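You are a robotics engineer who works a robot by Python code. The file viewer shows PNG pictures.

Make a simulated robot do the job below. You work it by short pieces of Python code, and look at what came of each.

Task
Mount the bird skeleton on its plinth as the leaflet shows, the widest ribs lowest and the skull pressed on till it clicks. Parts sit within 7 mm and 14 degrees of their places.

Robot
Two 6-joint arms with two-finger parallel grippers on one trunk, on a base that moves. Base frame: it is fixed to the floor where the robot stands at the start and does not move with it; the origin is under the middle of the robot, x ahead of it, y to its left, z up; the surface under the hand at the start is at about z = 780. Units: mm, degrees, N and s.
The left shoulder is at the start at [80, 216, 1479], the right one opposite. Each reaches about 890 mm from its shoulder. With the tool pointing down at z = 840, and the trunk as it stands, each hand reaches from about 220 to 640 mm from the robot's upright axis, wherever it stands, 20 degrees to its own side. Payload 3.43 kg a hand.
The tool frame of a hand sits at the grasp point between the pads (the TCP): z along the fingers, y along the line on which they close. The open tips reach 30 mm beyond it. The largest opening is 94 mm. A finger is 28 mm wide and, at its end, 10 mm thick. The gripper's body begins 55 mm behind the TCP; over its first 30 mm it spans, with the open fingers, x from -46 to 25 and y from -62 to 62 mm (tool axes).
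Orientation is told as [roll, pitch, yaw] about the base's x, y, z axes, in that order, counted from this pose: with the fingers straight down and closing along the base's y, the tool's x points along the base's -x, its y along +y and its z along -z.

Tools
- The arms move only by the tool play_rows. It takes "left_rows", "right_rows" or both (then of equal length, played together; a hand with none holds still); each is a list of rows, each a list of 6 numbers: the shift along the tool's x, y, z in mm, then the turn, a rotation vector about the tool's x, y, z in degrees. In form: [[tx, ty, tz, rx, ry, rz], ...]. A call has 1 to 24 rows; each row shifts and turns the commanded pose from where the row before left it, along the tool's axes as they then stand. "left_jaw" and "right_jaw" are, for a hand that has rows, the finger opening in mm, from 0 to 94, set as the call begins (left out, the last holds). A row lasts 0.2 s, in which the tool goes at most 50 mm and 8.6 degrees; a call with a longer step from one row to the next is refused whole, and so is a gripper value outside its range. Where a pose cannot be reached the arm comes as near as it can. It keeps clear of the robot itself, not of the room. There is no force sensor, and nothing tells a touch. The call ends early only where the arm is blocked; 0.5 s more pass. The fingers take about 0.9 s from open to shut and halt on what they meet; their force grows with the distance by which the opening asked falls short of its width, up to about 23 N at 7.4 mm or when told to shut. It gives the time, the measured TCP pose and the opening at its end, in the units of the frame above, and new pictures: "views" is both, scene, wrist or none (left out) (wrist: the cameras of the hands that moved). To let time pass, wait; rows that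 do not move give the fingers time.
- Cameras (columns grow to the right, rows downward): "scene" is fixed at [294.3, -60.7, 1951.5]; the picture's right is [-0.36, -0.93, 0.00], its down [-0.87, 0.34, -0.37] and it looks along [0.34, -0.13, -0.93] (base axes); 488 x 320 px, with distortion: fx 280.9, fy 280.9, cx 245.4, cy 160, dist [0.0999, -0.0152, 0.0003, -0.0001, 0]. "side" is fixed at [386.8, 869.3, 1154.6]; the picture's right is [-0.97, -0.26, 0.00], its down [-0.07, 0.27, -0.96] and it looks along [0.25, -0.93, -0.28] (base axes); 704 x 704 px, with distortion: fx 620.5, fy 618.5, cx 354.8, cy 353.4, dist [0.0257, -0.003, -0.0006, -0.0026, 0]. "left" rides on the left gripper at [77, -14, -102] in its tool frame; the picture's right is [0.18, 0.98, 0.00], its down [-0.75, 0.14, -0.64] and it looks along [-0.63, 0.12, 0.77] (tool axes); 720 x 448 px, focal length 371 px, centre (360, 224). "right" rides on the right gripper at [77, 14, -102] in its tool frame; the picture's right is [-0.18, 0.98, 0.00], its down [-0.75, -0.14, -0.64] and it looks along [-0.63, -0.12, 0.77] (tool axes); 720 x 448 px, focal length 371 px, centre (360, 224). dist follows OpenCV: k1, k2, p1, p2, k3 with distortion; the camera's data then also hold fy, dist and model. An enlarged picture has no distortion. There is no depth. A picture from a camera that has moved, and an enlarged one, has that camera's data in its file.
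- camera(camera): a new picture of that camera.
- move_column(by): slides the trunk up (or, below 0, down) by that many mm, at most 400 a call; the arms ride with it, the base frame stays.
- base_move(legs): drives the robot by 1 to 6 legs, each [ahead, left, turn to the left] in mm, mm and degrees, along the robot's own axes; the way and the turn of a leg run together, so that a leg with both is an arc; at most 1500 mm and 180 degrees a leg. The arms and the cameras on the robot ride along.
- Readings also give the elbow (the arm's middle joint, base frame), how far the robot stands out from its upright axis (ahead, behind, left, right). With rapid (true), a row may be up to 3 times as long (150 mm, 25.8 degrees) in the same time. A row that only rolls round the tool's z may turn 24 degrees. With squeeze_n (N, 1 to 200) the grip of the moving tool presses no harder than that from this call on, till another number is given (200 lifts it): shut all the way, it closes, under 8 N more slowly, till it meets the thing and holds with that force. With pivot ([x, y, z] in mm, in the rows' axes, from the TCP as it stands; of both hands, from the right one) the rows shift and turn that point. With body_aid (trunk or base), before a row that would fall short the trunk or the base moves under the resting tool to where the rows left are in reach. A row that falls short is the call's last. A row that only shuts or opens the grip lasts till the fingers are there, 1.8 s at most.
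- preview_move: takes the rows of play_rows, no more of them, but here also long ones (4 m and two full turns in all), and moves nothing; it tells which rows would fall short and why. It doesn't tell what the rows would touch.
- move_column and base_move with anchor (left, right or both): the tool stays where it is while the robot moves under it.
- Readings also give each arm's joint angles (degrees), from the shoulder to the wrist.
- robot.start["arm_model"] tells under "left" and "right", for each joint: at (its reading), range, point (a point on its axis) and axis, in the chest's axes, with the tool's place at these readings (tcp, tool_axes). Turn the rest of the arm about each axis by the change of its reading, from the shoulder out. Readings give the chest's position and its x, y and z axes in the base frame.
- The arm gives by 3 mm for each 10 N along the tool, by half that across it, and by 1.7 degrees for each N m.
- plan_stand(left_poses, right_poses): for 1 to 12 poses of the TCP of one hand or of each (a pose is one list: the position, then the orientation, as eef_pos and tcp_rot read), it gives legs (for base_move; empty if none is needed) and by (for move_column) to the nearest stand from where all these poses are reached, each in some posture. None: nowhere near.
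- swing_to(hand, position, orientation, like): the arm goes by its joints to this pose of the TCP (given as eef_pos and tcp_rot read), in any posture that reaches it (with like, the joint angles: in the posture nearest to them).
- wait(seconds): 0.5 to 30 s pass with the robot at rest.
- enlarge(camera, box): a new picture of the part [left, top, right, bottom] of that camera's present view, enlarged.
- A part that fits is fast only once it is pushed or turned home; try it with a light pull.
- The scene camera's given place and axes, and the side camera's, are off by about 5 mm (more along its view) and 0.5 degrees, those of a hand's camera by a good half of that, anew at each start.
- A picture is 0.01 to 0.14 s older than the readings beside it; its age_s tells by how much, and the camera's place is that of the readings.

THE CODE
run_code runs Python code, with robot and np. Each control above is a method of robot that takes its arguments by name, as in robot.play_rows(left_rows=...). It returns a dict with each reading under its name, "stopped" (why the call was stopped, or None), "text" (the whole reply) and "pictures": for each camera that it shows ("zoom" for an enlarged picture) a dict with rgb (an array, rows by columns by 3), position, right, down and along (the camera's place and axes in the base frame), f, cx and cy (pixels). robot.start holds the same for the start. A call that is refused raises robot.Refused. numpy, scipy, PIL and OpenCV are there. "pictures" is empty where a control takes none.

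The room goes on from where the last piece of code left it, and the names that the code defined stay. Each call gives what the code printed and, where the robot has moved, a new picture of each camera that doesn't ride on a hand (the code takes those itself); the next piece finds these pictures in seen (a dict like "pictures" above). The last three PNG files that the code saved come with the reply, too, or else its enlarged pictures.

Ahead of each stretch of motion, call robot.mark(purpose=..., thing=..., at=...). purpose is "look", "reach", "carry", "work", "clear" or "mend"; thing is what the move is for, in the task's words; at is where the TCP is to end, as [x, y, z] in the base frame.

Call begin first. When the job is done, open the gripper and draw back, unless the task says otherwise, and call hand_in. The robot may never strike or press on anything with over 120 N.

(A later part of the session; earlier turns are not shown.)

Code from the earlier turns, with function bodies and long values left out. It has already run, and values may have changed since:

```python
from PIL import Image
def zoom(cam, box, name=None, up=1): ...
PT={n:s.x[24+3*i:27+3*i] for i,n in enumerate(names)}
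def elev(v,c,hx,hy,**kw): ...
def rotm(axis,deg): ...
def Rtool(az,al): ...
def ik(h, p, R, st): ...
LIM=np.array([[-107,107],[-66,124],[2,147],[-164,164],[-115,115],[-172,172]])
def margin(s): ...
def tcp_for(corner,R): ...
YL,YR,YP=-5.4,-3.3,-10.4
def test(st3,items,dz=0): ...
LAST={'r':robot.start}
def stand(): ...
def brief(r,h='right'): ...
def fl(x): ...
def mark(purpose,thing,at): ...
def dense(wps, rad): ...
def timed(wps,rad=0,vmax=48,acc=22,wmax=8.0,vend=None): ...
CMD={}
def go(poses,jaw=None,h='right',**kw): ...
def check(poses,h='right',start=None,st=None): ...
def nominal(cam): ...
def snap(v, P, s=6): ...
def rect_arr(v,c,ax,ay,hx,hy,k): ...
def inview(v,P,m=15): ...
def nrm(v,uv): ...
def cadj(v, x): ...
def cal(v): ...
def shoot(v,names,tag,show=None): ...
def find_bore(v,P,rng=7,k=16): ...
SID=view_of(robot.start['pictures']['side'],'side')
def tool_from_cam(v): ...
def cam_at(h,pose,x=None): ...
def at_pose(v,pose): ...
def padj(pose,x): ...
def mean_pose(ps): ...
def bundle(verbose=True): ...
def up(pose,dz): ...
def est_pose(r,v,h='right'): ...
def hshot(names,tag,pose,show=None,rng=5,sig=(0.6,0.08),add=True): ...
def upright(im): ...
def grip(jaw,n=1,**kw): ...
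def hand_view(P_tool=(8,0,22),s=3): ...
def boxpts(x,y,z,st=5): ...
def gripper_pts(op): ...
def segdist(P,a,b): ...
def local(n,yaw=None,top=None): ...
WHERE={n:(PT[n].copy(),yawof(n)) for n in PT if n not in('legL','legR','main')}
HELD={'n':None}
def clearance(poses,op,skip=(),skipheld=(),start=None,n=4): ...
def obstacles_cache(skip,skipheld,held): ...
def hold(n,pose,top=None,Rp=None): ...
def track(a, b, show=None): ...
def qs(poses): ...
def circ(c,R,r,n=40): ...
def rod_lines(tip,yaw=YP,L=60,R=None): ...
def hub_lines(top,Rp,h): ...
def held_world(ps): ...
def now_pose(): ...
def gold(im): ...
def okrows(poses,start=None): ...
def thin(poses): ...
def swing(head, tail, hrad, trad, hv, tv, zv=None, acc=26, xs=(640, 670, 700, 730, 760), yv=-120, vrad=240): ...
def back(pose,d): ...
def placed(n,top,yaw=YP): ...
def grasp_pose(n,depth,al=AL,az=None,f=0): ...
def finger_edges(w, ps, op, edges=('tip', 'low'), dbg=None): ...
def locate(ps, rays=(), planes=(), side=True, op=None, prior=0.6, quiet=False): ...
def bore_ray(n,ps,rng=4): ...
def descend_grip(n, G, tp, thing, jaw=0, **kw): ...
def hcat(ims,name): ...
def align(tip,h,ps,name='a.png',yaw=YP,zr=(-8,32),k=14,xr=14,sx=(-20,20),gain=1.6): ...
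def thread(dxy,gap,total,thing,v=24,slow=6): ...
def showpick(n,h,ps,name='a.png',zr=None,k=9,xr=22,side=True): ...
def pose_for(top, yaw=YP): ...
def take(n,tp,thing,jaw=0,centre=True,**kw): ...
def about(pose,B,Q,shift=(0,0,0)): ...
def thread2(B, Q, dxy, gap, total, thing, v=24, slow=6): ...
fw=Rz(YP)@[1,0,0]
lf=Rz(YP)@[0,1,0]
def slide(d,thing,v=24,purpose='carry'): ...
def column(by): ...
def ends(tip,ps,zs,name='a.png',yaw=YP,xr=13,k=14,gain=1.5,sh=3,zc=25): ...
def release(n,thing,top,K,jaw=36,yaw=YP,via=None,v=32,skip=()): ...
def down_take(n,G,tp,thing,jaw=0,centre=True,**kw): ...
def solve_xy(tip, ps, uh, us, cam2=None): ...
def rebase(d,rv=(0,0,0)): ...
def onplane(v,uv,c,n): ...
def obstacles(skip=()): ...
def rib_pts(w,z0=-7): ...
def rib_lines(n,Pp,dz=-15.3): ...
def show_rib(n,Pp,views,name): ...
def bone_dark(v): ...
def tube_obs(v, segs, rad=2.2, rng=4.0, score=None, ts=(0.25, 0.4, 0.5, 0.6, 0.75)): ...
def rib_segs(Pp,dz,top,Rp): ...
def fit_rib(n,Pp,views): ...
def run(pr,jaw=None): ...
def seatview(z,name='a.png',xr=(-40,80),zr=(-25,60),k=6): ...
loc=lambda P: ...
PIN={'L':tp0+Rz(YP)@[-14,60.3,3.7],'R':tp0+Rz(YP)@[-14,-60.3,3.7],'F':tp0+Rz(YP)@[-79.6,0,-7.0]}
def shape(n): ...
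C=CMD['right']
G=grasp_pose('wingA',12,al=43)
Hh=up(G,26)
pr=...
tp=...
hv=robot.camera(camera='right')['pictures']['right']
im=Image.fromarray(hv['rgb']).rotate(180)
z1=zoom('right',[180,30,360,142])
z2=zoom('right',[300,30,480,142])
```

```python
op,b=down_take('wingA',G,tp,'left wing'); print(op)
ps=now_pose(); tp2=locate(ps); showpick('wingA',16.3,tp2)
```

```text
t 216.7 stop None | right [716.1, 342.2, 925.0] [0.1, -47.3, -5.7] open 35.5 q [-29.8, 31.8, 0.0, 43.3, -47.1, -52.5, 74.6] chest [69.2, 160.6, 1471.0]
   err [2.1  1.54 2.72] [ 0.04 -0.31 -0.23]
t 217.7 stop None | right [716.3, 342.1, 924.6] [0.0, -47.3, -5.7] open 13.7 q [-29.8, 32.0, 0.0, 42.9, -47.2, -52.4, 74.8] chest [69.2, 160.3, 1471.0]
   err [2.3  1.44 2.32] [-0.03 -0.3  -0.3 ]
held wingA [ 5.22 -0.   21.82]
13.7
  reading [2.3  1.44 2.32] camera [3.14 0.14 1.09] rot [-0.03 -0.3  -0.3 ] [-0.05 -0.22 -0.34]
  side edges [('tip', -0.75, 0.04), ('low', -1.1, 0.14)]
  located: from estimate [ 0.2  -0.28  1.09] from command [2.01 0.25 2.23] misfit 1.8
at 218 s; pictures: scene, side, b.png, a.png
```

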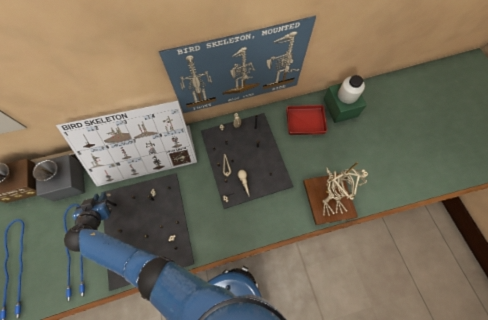

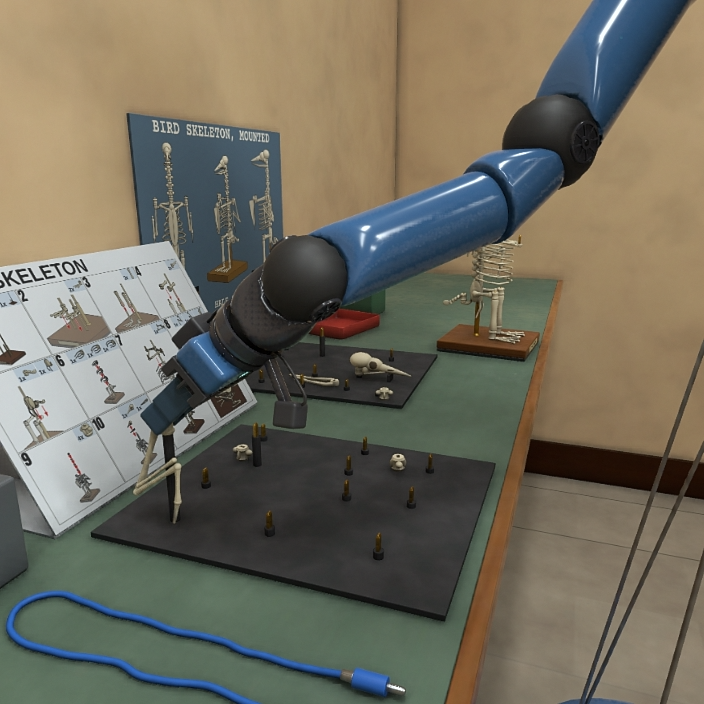

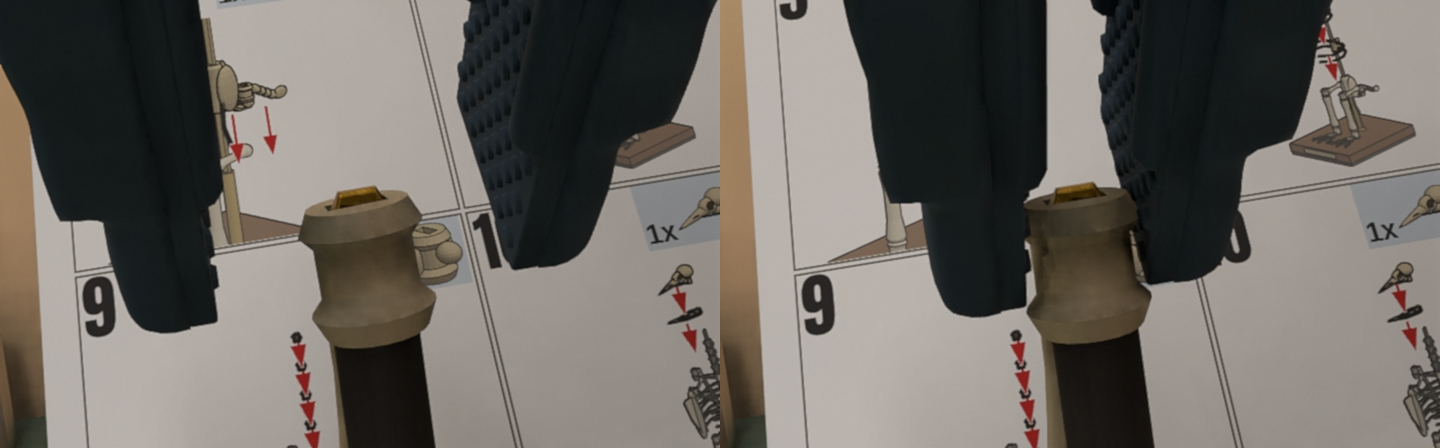

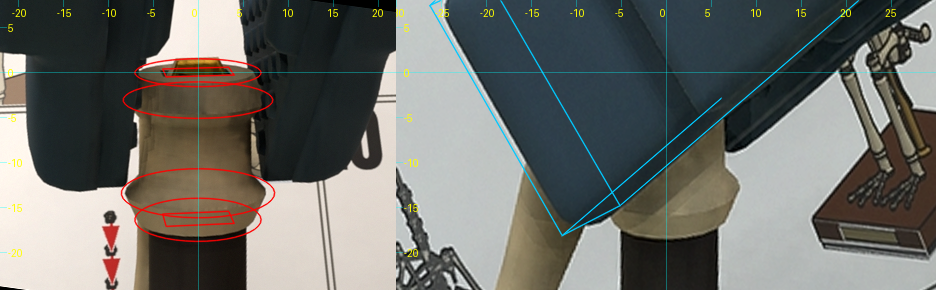

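```python
hold('wingA',(tp2[0],CMD['right'][1])); HELD['p'][1]=0; print(HELD)
C=CMD['right']; tip=PIN['L']+[0,0,1.4]-0.3*lf
H=about(pose_for(tip+[0,0,16.3+5]),tip+[0,0,5],rotm(lf,-1.2))
for hv0 in (16,20):
    pr=swing([C,up(C,24),up(C,[0,6,135])],[up(H,60*lf+20*fw+[0,0,8]),H],[6,(30,80)],[45],[hv0,44],[26],zv=1085,yv=-60,xs=(640,670,700),acc=24)
    if pr: clearance(pr[2:],14,start=pr[1]); print(np.array([p for p,R in pr]).round()[:8])
```

```text
held wingA [ 5.14 -0.31 20.75]
{'n': 'wingA', 'p': array([ 5.14,  0.  , 20.75]), 'R': array([[-0.68, -0.  , -0.73],
       [-0.  ,  1.  , -0.  ],
       [ 0.73,  0.  , -0.68]]), 'yaw': -5.4, 'R0': array([[-0.68,  0.09,  0.73],
       [ 0.06,  1.  , -0.07],
       [-0.73, -0.  , -0.68]]), 'tailon': True}
via 640 rows 25
  clear: [('held', 'post wingA', 4.2), ('held', 'shoulder', 4.7), ('finger', 'shoulder', 11.4), ('finger', 'post wingA', 17.0), ('held', 'ribW', 20.2)]
[[ 714.  341.  932.]
 [ 714.  341.  948.]
 [ 714.  342.  974.]
 [ 714.  344. 1015.]
 [ 713.  340. 1042.]
 [ 707.  305. 1058.]
 [ 698.  259. 1063.]
 [ 690.  213. 1066.]]
via 640 rows 24
  clear: [('held', 'shoulder', 4.7), ('held', 'post wingA', 4.7), ('finger', 'shoulder', 11.5), ('held', 'ribW', 20.2)]
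[[ 714.  341.  934.]
 [ 714.  341.  954.]
 [ 714.  343.  991.]
 [ 714.  345. 1029.]
 [ 710.  327. 1051.]
 [ 702.  282. 1061.]
 [ 694.  234. 1065.]
 [ 685.  187. 1068.]]
at 218 s; pictures: scene, side
```

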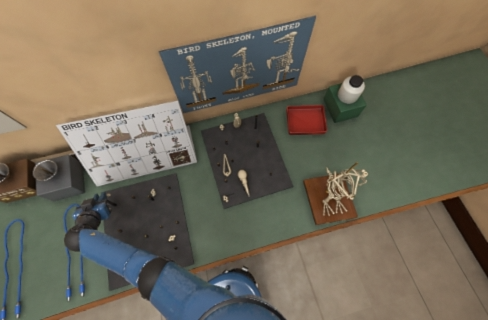

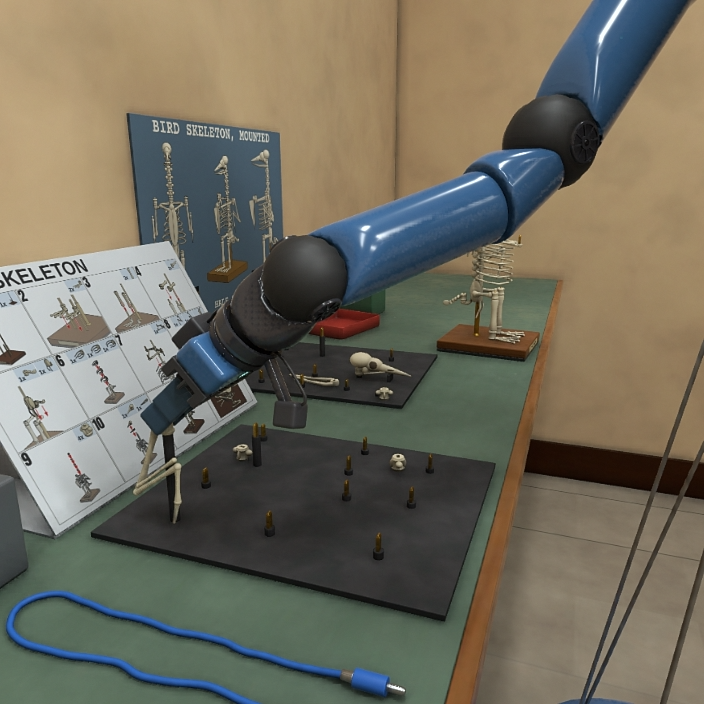

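```python
mark('carry','wing to the left shoulder pin',H[0]); run(pr)
ps=now_pose()
ends(tip,ps,((-10,26),),zc=10,xr=14,k=18)
Image.fromarray(hand_view(s=2)['rgb']).save('b.png')
print(held_world(ps)[0]-tip)
```

```text
t 223.0 stop None | right [450.1, -430.5, 1079.0] [0.1, -48.2, -10.6] open 13.7 q [93.6, 7.8, 0.0, 107.2, 42.9, -90.5, -55.9] chest [69.1, 160.5, 1471.0]
   err [-0.39 -0.54  0.84] [ 0.07 -0.01 -0.13]
  reading [-0.39 -0.54  0.84] camera [-0.56  0.04  3.29] rot [ 0.07 -0.01 -0.13] [ 0.09  0.06 -0.19]
[-0.66 -0.11 22.67]
at 223 s; pictures: scene, side, a.png, b.png
```

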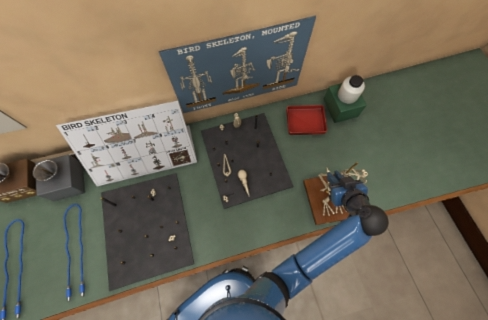

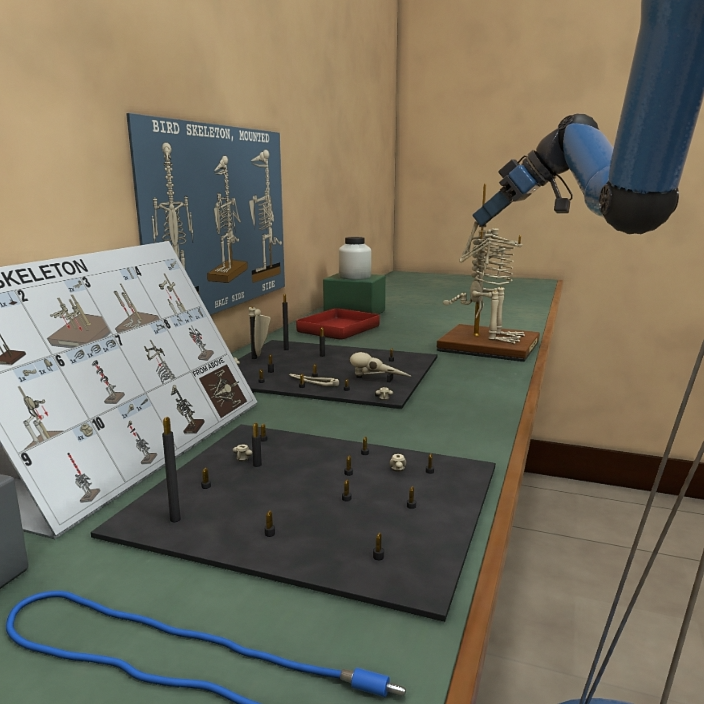

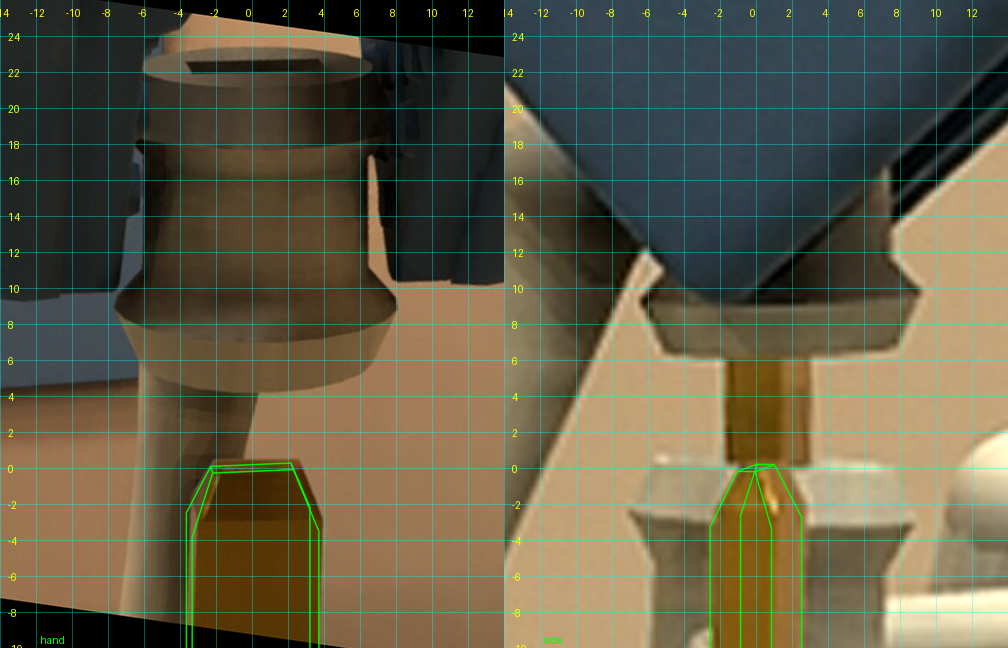

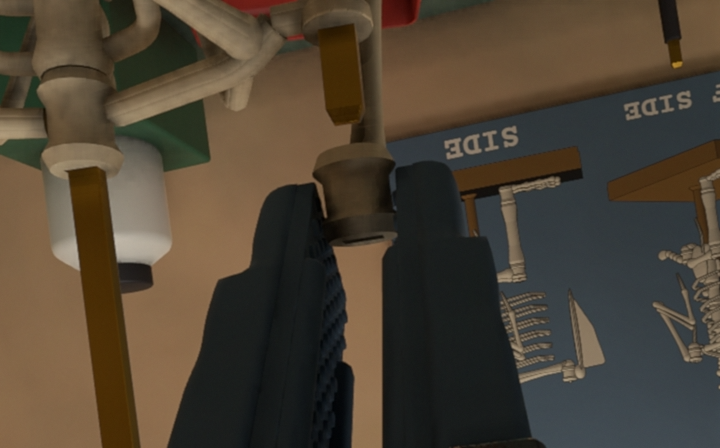

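```python
dxy=solve_xy(tip,ps,-0.1,1.2)
thread2(tip+[0,0,6.4],rotm(lf,-2.2),dxy,6.4,24.8,'wing onto the left shoulder pin',v=14)
ps=now_pose()
ws=cal(snap(cal(SID),tip+[0,0,-10],6))
wh=at_pose(snap(cam_at('right',ps),tip+[0,0,-12],4),ps)
hcat([elev(wh,tip,(-18,18),(-32,8),k=12,step=2,gain=1.5,grid=True),elev(ws,tip,(-30,40),(-40,15),k=9,step=10,gain=1.3,grid=True)],'a.png')
```

```text
shift [ 1.23 -0.48]
t 224.6 stop None | right [451.1, -429.8, 1053.9] [0.2, -50.3, -10.7] open 13.7 q [94.2, 6.1, 0.0, 103.5, 45.3, -85.8, -60.1] chest [69.0, 160.2, 1471.0]
   err [0.6  0.42 1.04] [ 0.14  0.07 -0.15]
  reading [0.6  0.42 1.04] camera [0.9  0.75 2.58] rot [ 0.14  0.07 -0.15] [ 0.05 -0.06 -0.27]
at 225 s; pictures: scene, side, a.png
```

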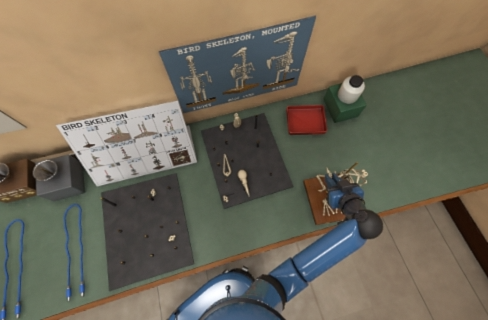

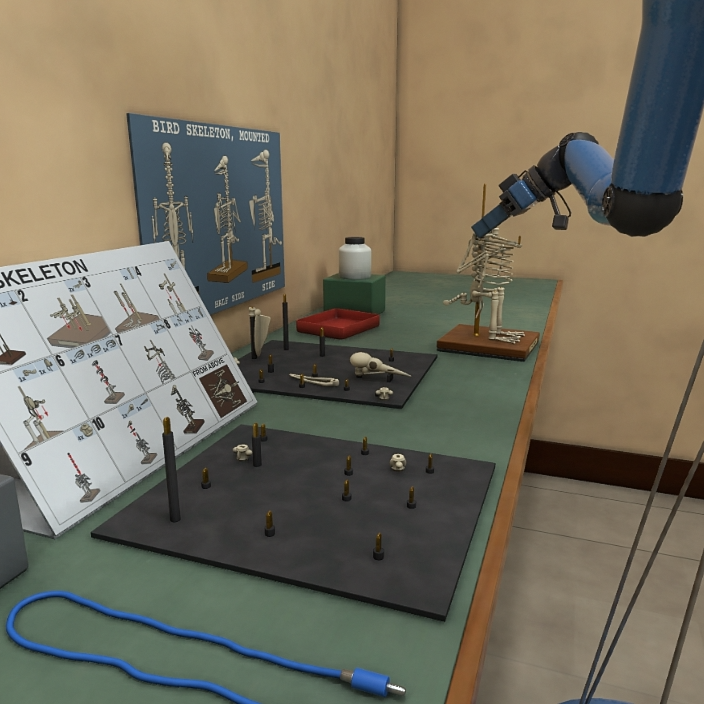

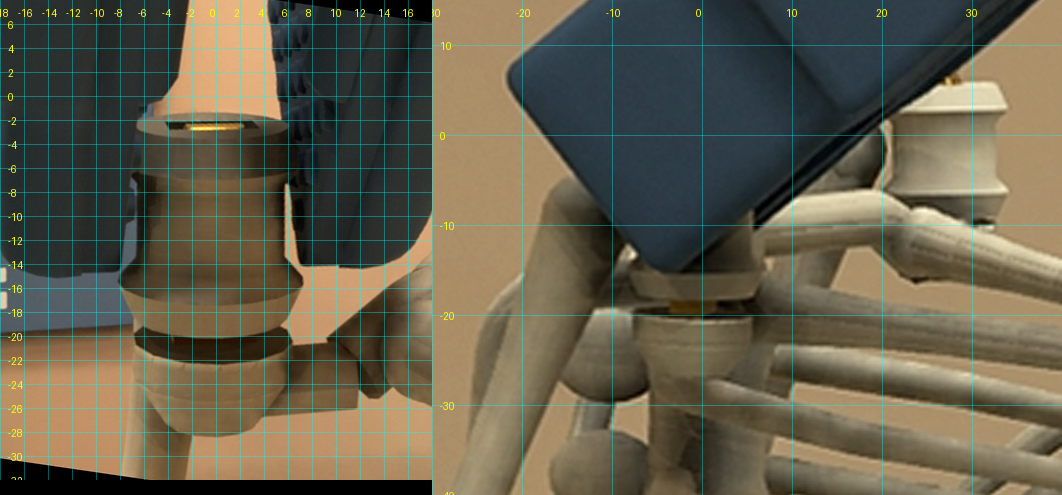

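```python
C=CMD['right']; placed('wingA',PIN['L']+[0,0,-2.0],YP); HELD['n']=None
A=up(C,1.0); K=up(back(A,24),14)
pr=[A]*4+timed([A,up(back(A,8),5),K],rad=6,vmax=28,acc=16); print(len(pr),okrows(pr)[0])
mark('clear','wing on the left shoulder pin',K[0]); go(pr,jaw=24)
ws=cal(snap(cal(SID),tip+[-35,0,-20],6))
hcat([upright(Image.fromarray(hand_view(P_tool=(15,0,55),s=2)['rgb'])),elev(ws,PIN['F'],(-110,25),(-50,30),k=7,step=10,gain=1.3,grid=True)],'a.png')
```

```text
7 True
t 226.4 stop None | right [433.4, -426.0, 1083.9] [0.1, -50.3, -10.7] open 23.9 q [96.8, 6.5, 0.0, 108.7, 46.2, -91.4, -57.7] chest [69.1, 160.1, 1471.0]
   err [1.09 0.89 0.74] [ 0.08  0.09 -0.22]
at 226 s; pictures: scene, side, a.png
```

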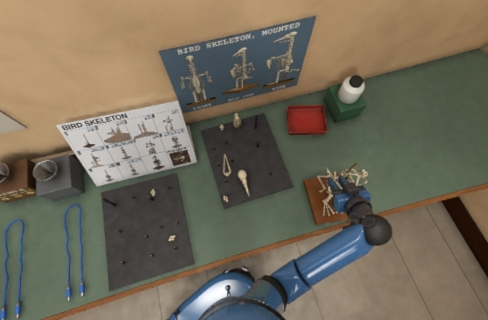

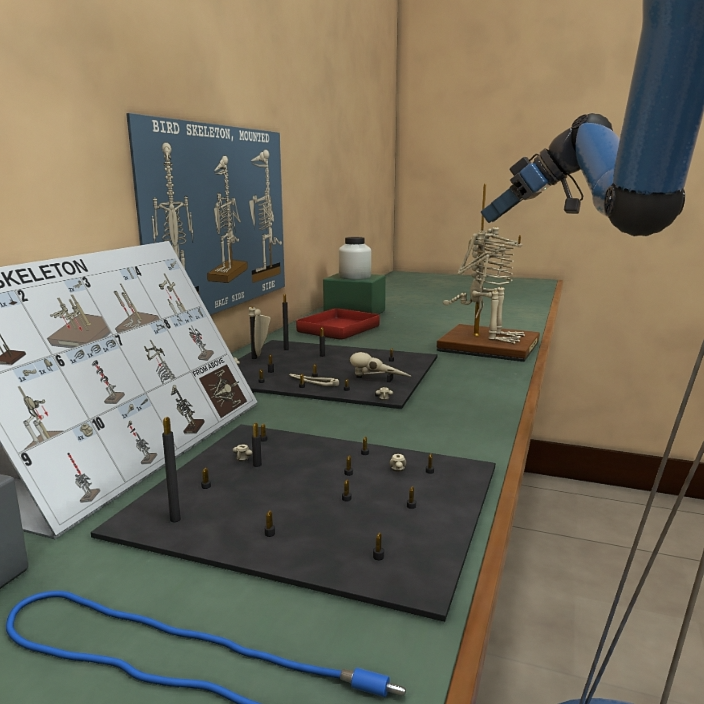

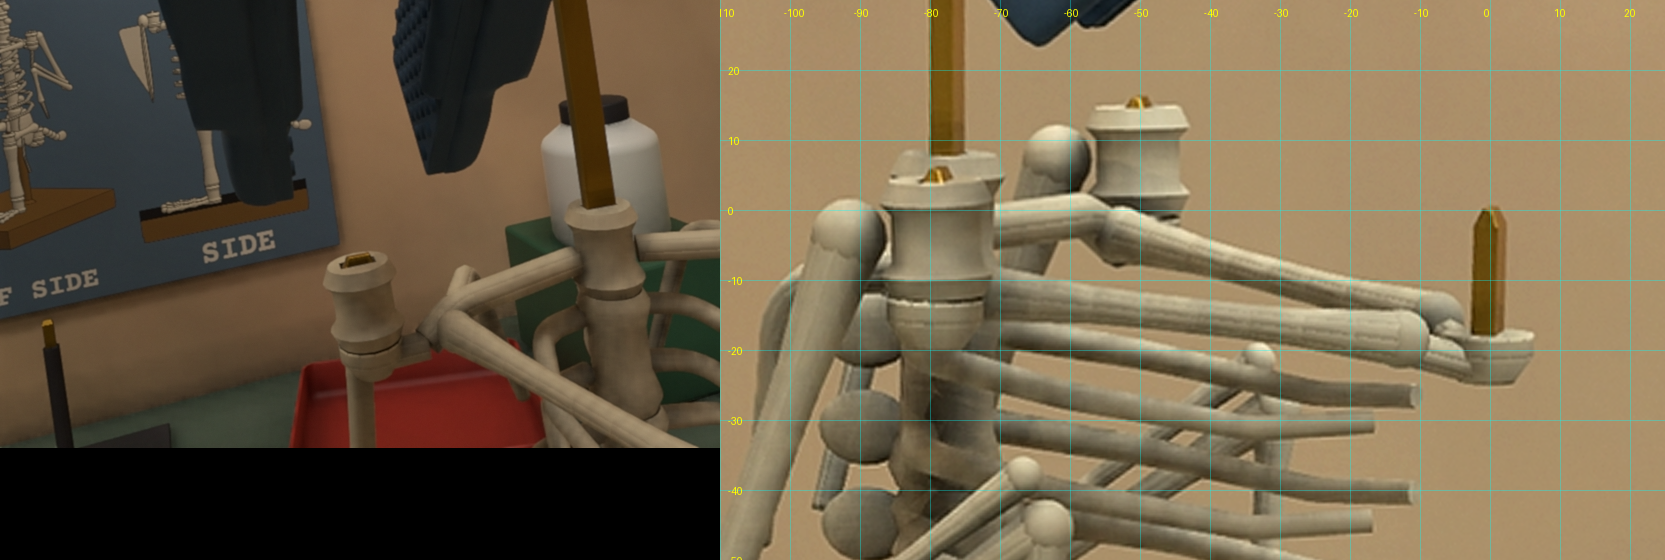

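```python
G=grasp_pose('breast',12,al=45,f=2); st=stand(); print(st, G[0])
for cz in (1430,1420,1410,1400,1390,1380):
    m=ik('right',*G,(st[0],st[1],st[2],cz)); print(cz, None if m is None else (round(margin(m),1),np.round(m['q'])))
# destination at different chest heights
HELDtmp=dict(HELD)
Gd=(tcp_for(PIN['F']+[0,0,-1.8-12]+2*fw,Rtool(YP,45)),Rtool(YP,45))
for cz in (1380,1400,1430,1470):
    for dz in (0,24):
        m=ik('right',*up(Gd,dz),(st[0],st[1],st[2],cz)); print(cz,dz, None if m is None else (round(margin(m),1),np.round(m['q'])))
print(robot.start['arm_model']['right'].keys() if isinstance(robot.start['arm_model']['right'],dict) else robot.start['arm_model']['right'])
```

```text
(69.1, 155.4, 17.0, 1471.0) [ 882.98 -248.01  912.06]
1430 (np.float64(1.0), array([ 39.,  47.,  21.,  29., -28., -39.]))
1420 (np.float64(3.7), array([ 39.,  44.,  29.,  25., -32., -35.]))
1410 (np.float64(6.4), array([ 39.,  42.,  35.,  23., -35., -32.]))
1400 (np.float64(9.0), array([ 39.,  41.,  39.,  21., -38., -30.]))
1390 (np.float64(11.5), array([ 39.,  40.,  42.,  20., -41., -29.]))
1380 (np.float64(14.0), array([ 39.,  39.,  45.,  19., -43., -28.]))
1380 0 (np.float64(3.7), array([ 103.,   17.,  107.,   45., -104.,  -56.]))
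1380 24 (np.float64(3.7), array([ 103.,   19.,  109.,   46., -107.,  -53.]))
1400 0 (np.float64(3.7), array([ 103.,   15.,  105.,   45., -102.,  -59.]))
1400 24 (np.float64(3.7), array([ 103.,   17.,  107.,   45., -105.,  -56.]))
1430 0 (np.float64(3.7), array([103.,  14., 102.,  44., -98., -62.]))
1430 24 (np.float64(3.7), array([ 103.,   15.,  104.,   44., -101.,  -60.]))
1470 0 (np.float64(3.7), array([103.,  12.,  96.,  43., -94., -67.]))
1470 24 (np.float64(3.7), array([103.,  13., 100.,  44., -97., -64.]))
dict_keys(['at', 'range', 'point', 'axis', 'slides', 'tcp', 'tool_axes'])
at 226 s; pictures: none, as the robot has not moved
```

```python
print(LIM)
def mq(P,cz):
    m=ik('right',*P,(st[0],st[1],st[2],cz)); return (-99,None) if m is None else (round(float(margin(m)),1),np.round(m['q']).astype(int).tolist())
for n,azs in (('vertD',[-12.6]),('vertA',[17.6,-72.4]),('vertB',[-11.5,78.5]),('vertC',[13.1,-76.9])):
    for az in azs:
        for al in (43,47):
            P=grasp_pose(n,14,al=al,az=az)
            print(n,az,al,[(cz,)+mq(P,cz) for cz in (1330,1350,1410,1450)])
for az in (-10.4,-100.4):
    for al in (43,47):
        R=Rtool(az,al); P=(tcp_for(PT['main']+[0,0,8+4],R),R)
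        print('rod',az,al,[(cz,)+mq(P,cz) for cz in (1330,1350,1410,1450)])
for al in (43,45):
    R=Rtool(YP,al); P=(tcp_for(PIN['F']+[0,0,6+4]+2*fw,R),R); print('front',al,[(cz,)+mq(P,cz) for cz in (1330,1340,1350)])
```

```text
[[-107  107]
 [ -66  124]
 [   2  147]
 [-164  164]
 [-115  115]
 [-172  172]]
vertD -12.6 43 [(1330, 9.9, [29, 38, 40, 0, -31, 0]), (1350, 4.3, [29, 41, 31, 0, -24, 0]), (1410, -99, None), (1450, -99, None)]
vertD -12.6 47 [(1330, 7.8, [29, 40, 37, 0, -34, 0]), (1350, 2.3, [29, 44, 26, 0, -27, 0]), (1410, -99, None), (1450, -99, None)]
vertA 17.6 43 [(1330, 30.3, [-25, -24, 117, -23, -51, 33]), (1350, 34.1, [-25, -24, 113, -24, -48, 34]), (1410, 44.4, [-25, -22, 101, -29, -38, 41]), (1450, 46.7, [-25, -19, 91, -35, -33, 48])]
vertA 17.6 47 [(1330, 29.5, [-24, -22, 118, -19, -56, 28]), (1350, 33.2, [-24, -22, 114, -20, -53, 30]), (1410, 45.3, [-24, -20, 102, -23, -43, 35]), (1450, 47.6, [-24, -18, 93, -27, -37, 40])]
vertA -72.4 43 [(1330, -2.3, [-36, 12, 81, -42, -117, 114]), (1350, 0.5, [-36, 12, 77, -41, -115, 116]), (1410, 9.8, [-36, 15, 63, -38, -105, 125]), (1450, 17.3, [-36, 18, 49, -37, -98, 131])]
vertA -72.4 47 [(1330, -1.6, [-35, 10, 85, -39, -117, 113]), (1350, 1.2, [-35, 11, 81, -38, -114, 115]), (1410, 10.5, [-35, 13, 67, -36, -104, 123]), (1450, 17.9, [-35, 16, 56, -35, -97, 128])]
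vertB -11.5 43 [(1330, 56.0, [-11, 13, 79, -33, -58, 49]), (1350, 49.5, [-11, 14, 75, -35, -54, 51]), (1410, 28.8, [-11, 16, 60, -41, -45, 61]), (1450, 14.2, [-11, 21, 46, -49, -38, 72])]
vertB -11.5 47 [(1330, 54.1, [-10, 15, 79, -29, -61, 45]), (1350, 49.4, [-10, 15, 75, -30, -58, 47]), (1410, 29.3, [-10, 18, 60, -35, -47, 55]), (1450, 15.0, [-10, 21, 47, -42, -40, 64])]
vertB 78.5 43 [(1330, 25.9, [16, 28, 57, 47, -77, -85]), (1350, 19.9, [16, 29, 52, 48, -74, -88]), (1410, 1.0, [16, 39, 21, 54, -61, -105]), (1450, -99, None)]
vertB 78.5 47 [(1330, 27.8, [14, 28, 59, 42, -78, -82]), (1350, 22.0, [14, 29, 54, 43, -75, -85]), (1410, 3.5, [14, 36, 29, 48, -63, -98]), (1450, -99, None)]
vertC 13.1 43 [(1330, 34.1, [40, -18, 113, 31, -58, -45]), (1350, 37.9, [40, -18, 109, 32, -55, -47]), (1410, 49.6, [40, -16, 97, 37, -46, -55]), (1450, 51.8, [40, -14, 87, 42, -40, -61])]
vertC 13.1 47 [(1330, 33.4, [39, -17, 114, 26, -62, -40]), (1350, 37.0, [39, -17, 110, 27, -59, -42]), (1410, 49.1, [39, -15, 98, 31, -49, -48]), (1450, 52.6, [39, -13, 89, 35, -43, -53])]
vertC -76.9 43 [(1330, 18.8, [1, 0, 96, -47, -96, 88]), (1350, 21.3, [1, 0, 92, -47, -94, 91]), (1410, 28.9, [1, 2, 79, -47, -86, 99]), (1450, 34.4, [1, 4, 69, -48, -81, 105])]
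vertC -76.9 47 [(1330, 18.6, [3, 0, 98, -43, -96, 86]), (1350, 21.2, [3, 0, 94, -43, -94, 88]), (1410, 29.3, [3, 1, 82, -43, -86, 96]), (1450, 35.0, [3, 3, 72, -44, -80, 101])]
rod -10.4 43 [(1330, -0.2, [94, 37, 111, 48, -115, -33]), (1350, 1.6, [94, 35, 111, 47, -113, -35]), (1410, 7.6, [94, 28, 109, 45, -107, -42]), (1450, 12.0, [94, 24, 106, 44, -103, -46])]
rod -10.4 47 [(1330, -3.6, [93, 39, 110, 45, -119, -33]), (1350, -1.7, [93, 36, 110, 44, -117, -35]), (1410, 4.5, [93, 30, 108, 42, -111, -41]), (1450, 9.0, [93, 26, 106, 40, -106, -45])]
rod -100.4 43 [(1330, 2.1, [64, 34, 117, -40, -113, 25]), (1350, 4.3, [64, 32, 117, -39, -111, 27]), (1410, 11.5, [64, 25, 115, -37, -103, 33]), (1450, 16.7, [64, 21, 112, -36, -98, 37])]
rod -100.4 47 [(1330, -1.7, [65, 36, 116, -37, -117, 25]), (1350, 0.6, [65, 34, 115, -36, -114, 26]), (1410, 7.8, [65, 27, 114, -34, -107, 32]), (1450, 13.1, [65, 23, 111, -33, -102, 35])]
front 43 [(1330, 2.9, [104, 22, 113, 50, -111, -48]), (1340, 2.9, [104, 21, 112, 49, -110, -49]), (1350, 2.9, [104, 21, 111, 49, -109, -50])]
front 45 [(1330, 2.3, [103, 23, 113, 48, -113, -47]), (1340, 3.4, [103, 22, 112, 48, -112, -49]), (1350, 3.7, [103, 21, 111, 47, -111, -50])]
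at 226 s; pictures: none, as the robot has not moved
```

```python
print('left',LAST['r']['left_eef_pos'] if 'left_eef_pos' in LAST['r'] else [k for k in LAST['r']])
C=CMD['right']; G=grasp_pose('breast',12,al=44,f=2); by=1350-stand()[3]; Hh=up(G,26-by); print(Hh[0],by)
pr=swing([C,up(C,70*lf+10*fw+[0,0,6])],[Hh],[70],[],[40],[],zv=1075,yv=-280,xs=(640,670,700),acc=24)
if pr: clearance(pr,36); print(np.array([p for p,R in pr]).round())
clearance([up(Hh,by),G],36,start=Hh,n=12)
```

```text
left [180.5, 802.0, 996.5]
[ 882.44 -247.98 1058.86] -121.0
via None rows 13
  clear: [('finger', 'shoulder', 20.2), ('finger', 'wingA', 20.9)]
[[ 436. -416. 1084.]
 [ 452. -388. 1086.]
 [ 480. -361. 1086.]
 [ 519. -343. 1085.]
 [ 565. -331. 1081.]
 [ 611. -319. 1078.]
 [ 656. -307. 1075.]
 [ 702. -295. 1072.]
 [ 748. -283. 1068.]
 [ 794. -271. 1065.]
 [ 839. -259. 1062.]
 [ 872. -251. 1060.]
 [ 882. -248. 1059.]]
  clear: [('finger', 'breast', 9.7), ('finger', 'post breast', 14.0)]
at 226 s; pictures: scene, side
```

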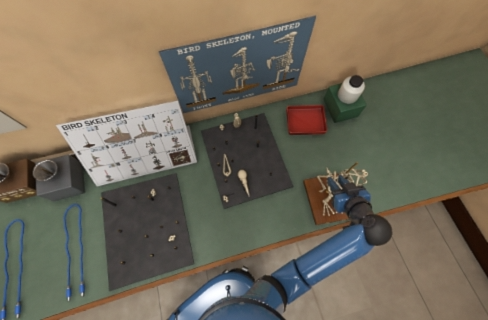

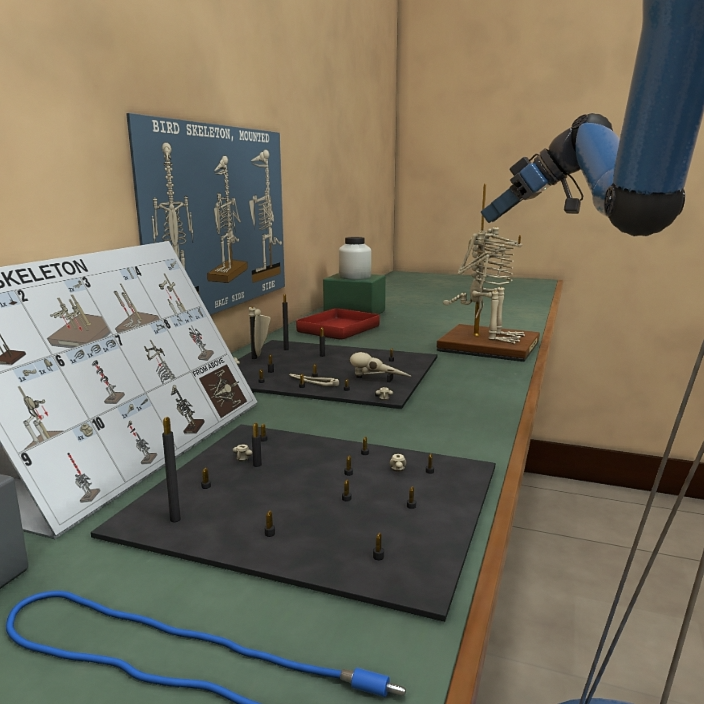

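```python
mark('reach','breastbone',up(Hh,by)[0]); run(pr,jaw=36); column(by)
ps=now_pose(); tp=locate(ps); showpick('breast',16.3,tp)
Image.fromarray(hand_view(P_tool=(30,0,45),s=1.6)['rgb']).rotate(180).save('b.png')
```

```text
t 229.5 stop None | right [883.0, -247.7, 1060.4] [0.4, -46.1, -3.4] open 35.7 q [39.4, 37.1, 0.0, 59.4, 17.3, -53.3, -23.9] chest [68.9, 160.2, 1471.0]
   err [0.56 0.28 1.54] [ 0.27 -0.12  0.19]
t 231.5 stop None | right [882.4, -248.1, 939.2] [0.3, -46.1, -3.6] open 35.7 q [39.4, 37.1, 0.0, 59.1, 17.4, -53.0, -24.0] chest [70.9, 158.6, 1351.3]
   err [-0.04 -0.12  1.34] [ 0.2  -0.11 -0.08]
  reading [-0.04 -0.12  1.34] camera [-1.96 -0.58  2.38] rot [ 0.2  -0.11 -0.08] [ 0.16 -0.17 -0.09]
  side edges [('tip', -0.45, 0.81), ('low', 0.85, 0.91)]
  located: from estimate [-0.41 -0.07 -0.11] from command [-1.07 -0.31  1.13] misfit 0.7
at 232 s; pictures: scene, side, a.png, b.png
```

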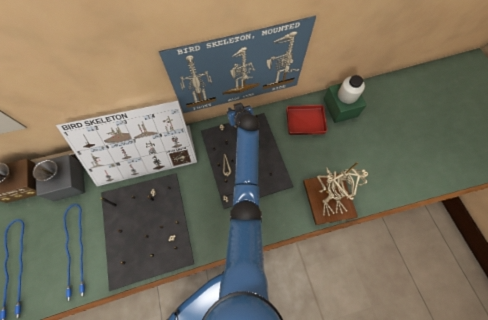

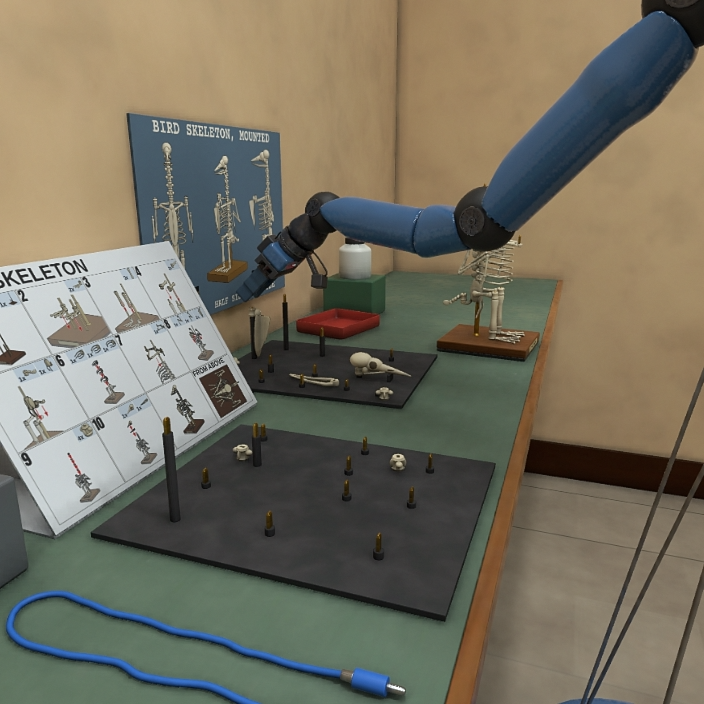

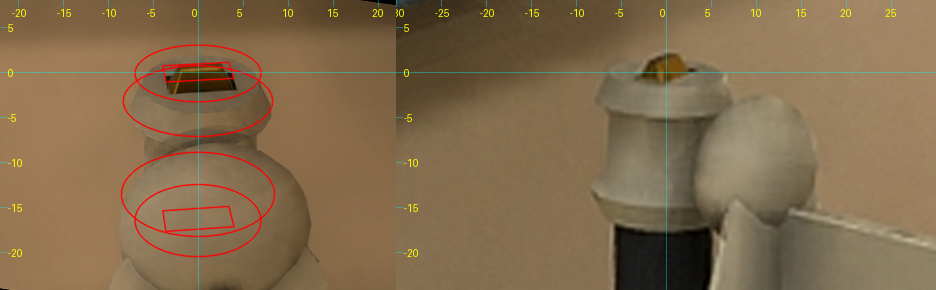

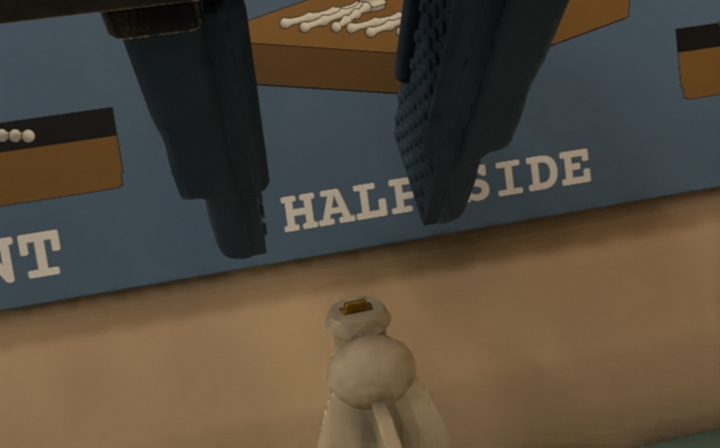

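```python
def seen_at(P,ps,u,z):
    # the ray on which the hand camera (at pose ps) sees P, read from an elevation as u right and z up
    d=P-cam_at('right',ps)['p']; d[2]=0; d/=np.linalg.norm(d); return (P,P+u*np.cross(d,[0,0,1.])+[0,0,z])
tp=locate(tp,[seen_at(WHERE['breast'][0],tp,0.4,-1.2)],side=False)
op,b=down_take('breast',G,tp,'breastbone'); print(op)
ps=now_pose(); tp2=locate(ps); showpick('breast',16.3,tp2)
```

```text
located: from estimate [0.48 0.29 0.91] from command [-0.6  -0.02  2.04] misfit 1.5
t 232.8 stop None | right [883.0, -247.4, 911.0] [0.3, -46.1, -3.6] open 35.7 q [39.4, 37.6, 0.0, 53.1, 18.7, -47.8, -26.1] chest [71.0, 158.7, 1351.2]
   err [-0.04  0.56  1.18] [ 0.2  -0.11 -0.08]
t 233.7 stop None | right [882.8, -247.6, 910.7] [0.3, -46.1, -3.6] open 13.6 q [39.4, 37.6, 0.0, 53.1, 18.8, -47.8, -26.2] chest [71.1, 158.6, 1351.2]
   err [-0.24  0.36  0.88] [ 0.2  -0.11 -0.08]
held breast [ 6.76  0.   20.23]
13.6
  reading [-0.24  0.36  0.88] camera [-0.92 -0.45  2.66] rot [ 0.2  -0.11 -0.08] [ 0.23 -0.15  0.01]
  side edges [('tip', -0.7, 0.04), ('low', -0.7, 0.9)]
  located: from estimate [-0.18 -0.23  0.61] from command [-0.56 -0.26  1.79] misfit 1.0
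at 234 s; pictures: scene, side, b.png, a.png
```

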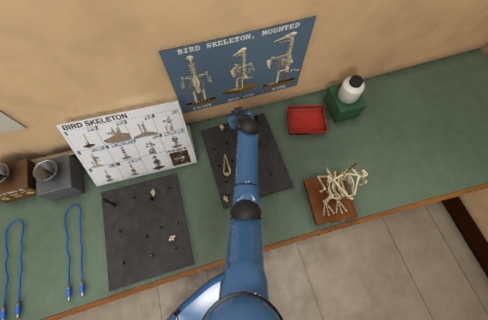

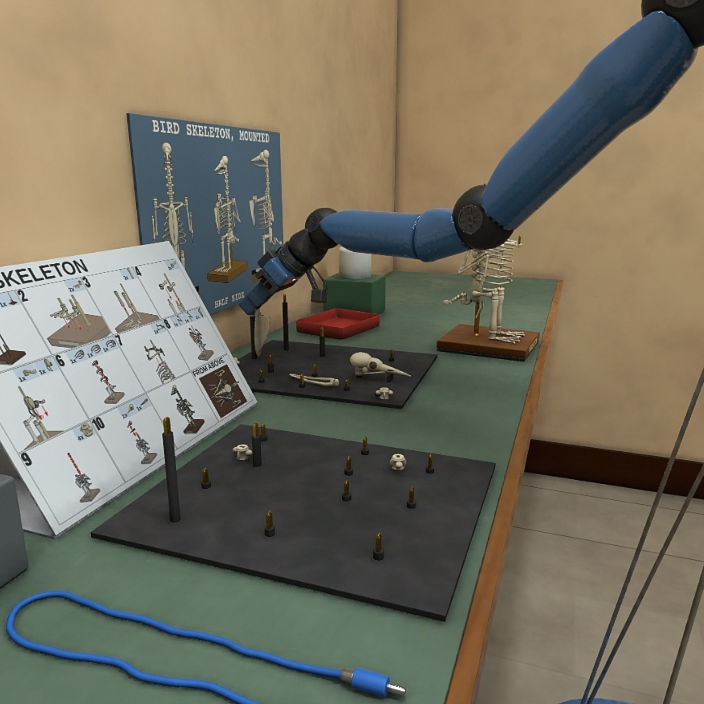

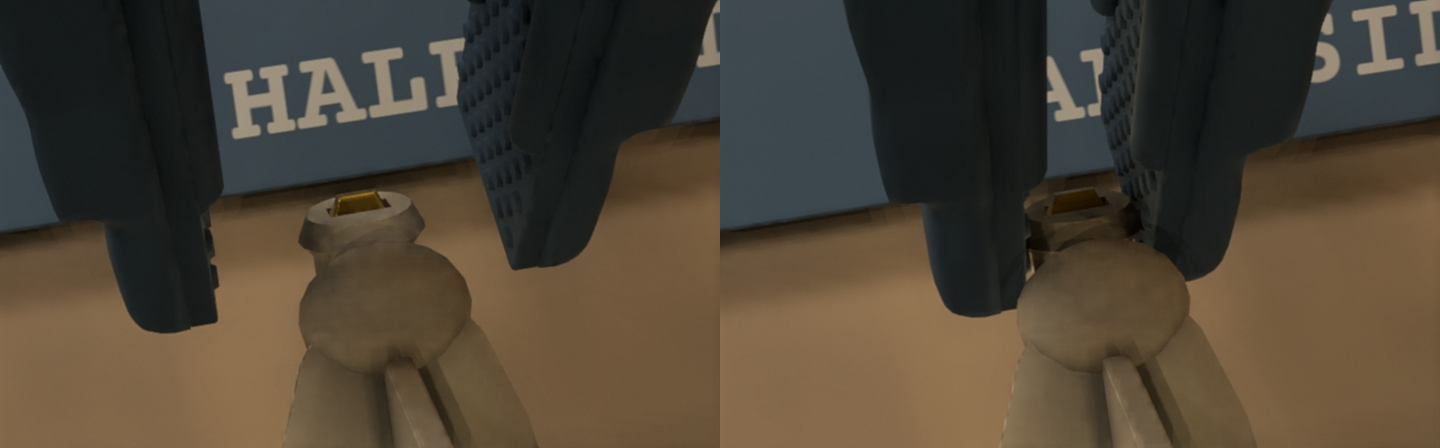

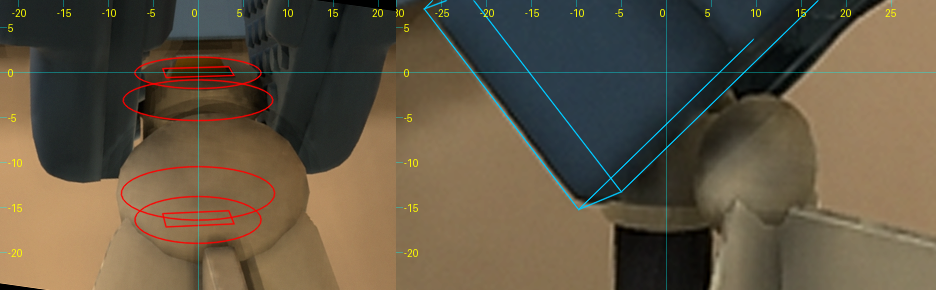

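```python
hold('breast',(tp2[0],CMD['right'][1])); HELD['p'][1]=0
C=CMD['right']; tip=PIN['F']+[0,0,0.3]
H=about(pose_for(tip+[0,0,16.3+4]),tip+[0,0,4],rotm(lf,0.0))
pr=swing([C,up(C,24),up(C,[-25,0,120])],[up(H,150*lf+45*fw+[0,0,6]),up(H,50*lf-8*fw+[0,0,4]),H],[6,(40,80)],[80,35],[18,44],[44,24],zv=1065,yv=-280,xs=(640,670,700),acc=22)
if pr: clearance(pr[2:],14,start=pr[1]); print(np.array([p for p,R in pr]).round()); print([mq(p,1351)[0] for p in pr])
```

```text
held breast [ 6.61  0.24 20.02]
via None rows 19
  clear: [('held', 'shoulder', 0.5), ('held', 'post breast', 3.2), ('finger', 'shoulder', 8.8), ('held', 'ribN', 17.0), ('held', 'ribM', 17.4), ('held', 'ribW', 20.4), ('finger', 'post breast', 20.4)]
[[ 883. -248.  920.]
 [ 882. -248.  937.]
 [ 875. -248.  966.]
 [ 863. -248. 1003.]
 [ 832. -254. 1027.]
 [ 787. -264. 1037.]
 [ 741. -274. 1042.]
 [ 696. -284. 1047.]
 [ 650. -294. 1051.]
 [ 604. -304. 1056.]
 [ 558. -314. 1061.]
 [ 513. -325. 1066.]
 [ 470. -341. 1069.]
 [ 435. -365. 1071.]
 [ 405. -394. 1071.]
 [ 386. -423. 1070.]
 [ 380. -445. 1069.]
 [ 378. -467. 1067.]
 [ 378. -478. 1066.]]
[23.1, 27.4, 36.4, 48.2, 42.2, 36.6, 32.0, 27.9, 24.0, 20.2, 16.4, 12.5, 9.0, 5.9, 3.9, 3.3, 3.8, 3.4, 3.3]
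at 234 s; pictures: scene, side
```

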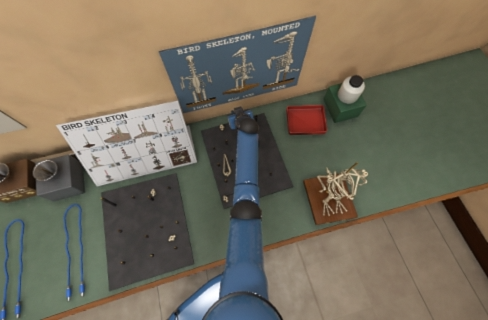

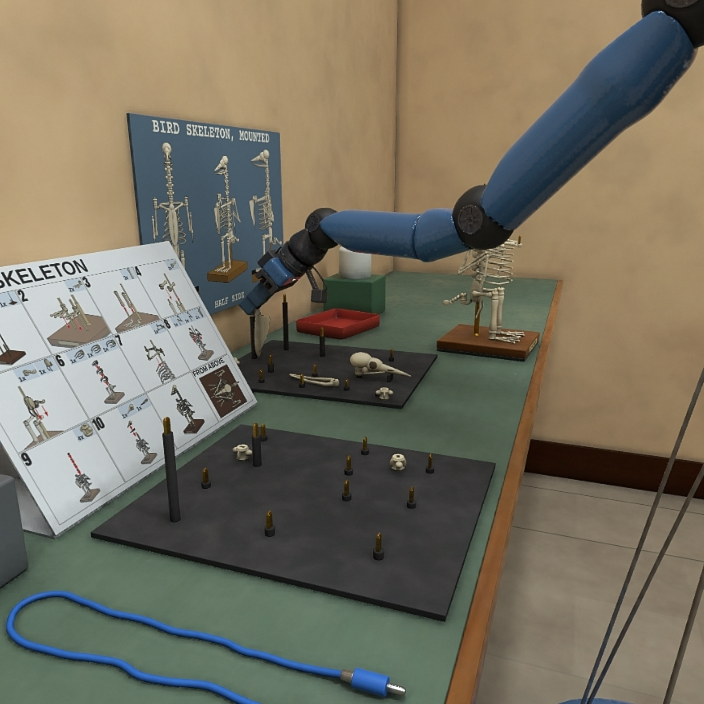

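```python
H1=up(H,15*lf-5*fw+[0,0,1])
pr=swing([C,up(C,24),up(C,[-25,0,120])],[up(H,150*lf+45*fw+[0,0,6]),up(H,58*lf-8*fw+[0,0,4]),H1],[6,(40,80)],[80,32],[18,44],[44,26],zv=1065,yv=-280,xs=(640,670,700),acc=22)
clearance(pr[2:],14,start=pr[1])
mark('carry','breastbone to the front pin',H1[0]); run(pr)
ps=now_pose()
wh=at_pose(snap(cam_at('right',ps),tip+8*lf+[0,0,5],4),ps); ws=cal(snap(cal(SID),tip+[35,0,0],6)); rl=[(l,(0,255,0)) for l in rod_lines(tip,YP)]
hcat([elev(wh,tip,(-28,10),(-14,26),k=15,step=2,gain=1.5,grid=True,lines=rl),elev(ws,tip,(-14,26),(-22,18),k=15,step=2,gain=1.3,grid=True,lines=rl)],'a.png')
Image.fromarray(hand_view(s=1.5)['rgb']).rotate(180).save('b.png')
print(held_world(ps)[0]-tip, (held_world(ps)[0]-tip)@lf,(held_world(ps)[0]-tip)@fw)
```

```text
via None rows 18
  clear: [('held', 'post breast', 3.5), ('held', 'shoulder', 6.2), ('finger', 'shoulder', 9.7), ('held', 'ribM', 21.3), ('held', 'ribN', 21.5), ('finger', 'post breast', 21.6), ('held', 'ribW', 23.2)]
t 237.8 stop None | right [375.3, -462.5, 1069.0] [-0.1, -45.9, -10.7] open 13.6 q [104.2, 19.3, 0.0, 113.7, 48.3, -110.7, -49.5] chest [70.9, 158.7, 1351.2]
   err [-0.15 -0.55  1.64] [-0.05  0.11 -0.37]
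  reading [-0.15 -0.55  1.64] camera [-0.3  -0.09  2.52] rot [-0.05  0.11 -0.37] [ 0.08  0.09 -0.29]
[-2.39 15.41 22.68] 14.72205820697042 -5.132425235525073
at 238 s; pictures: scene, side, a.png, b.png
```

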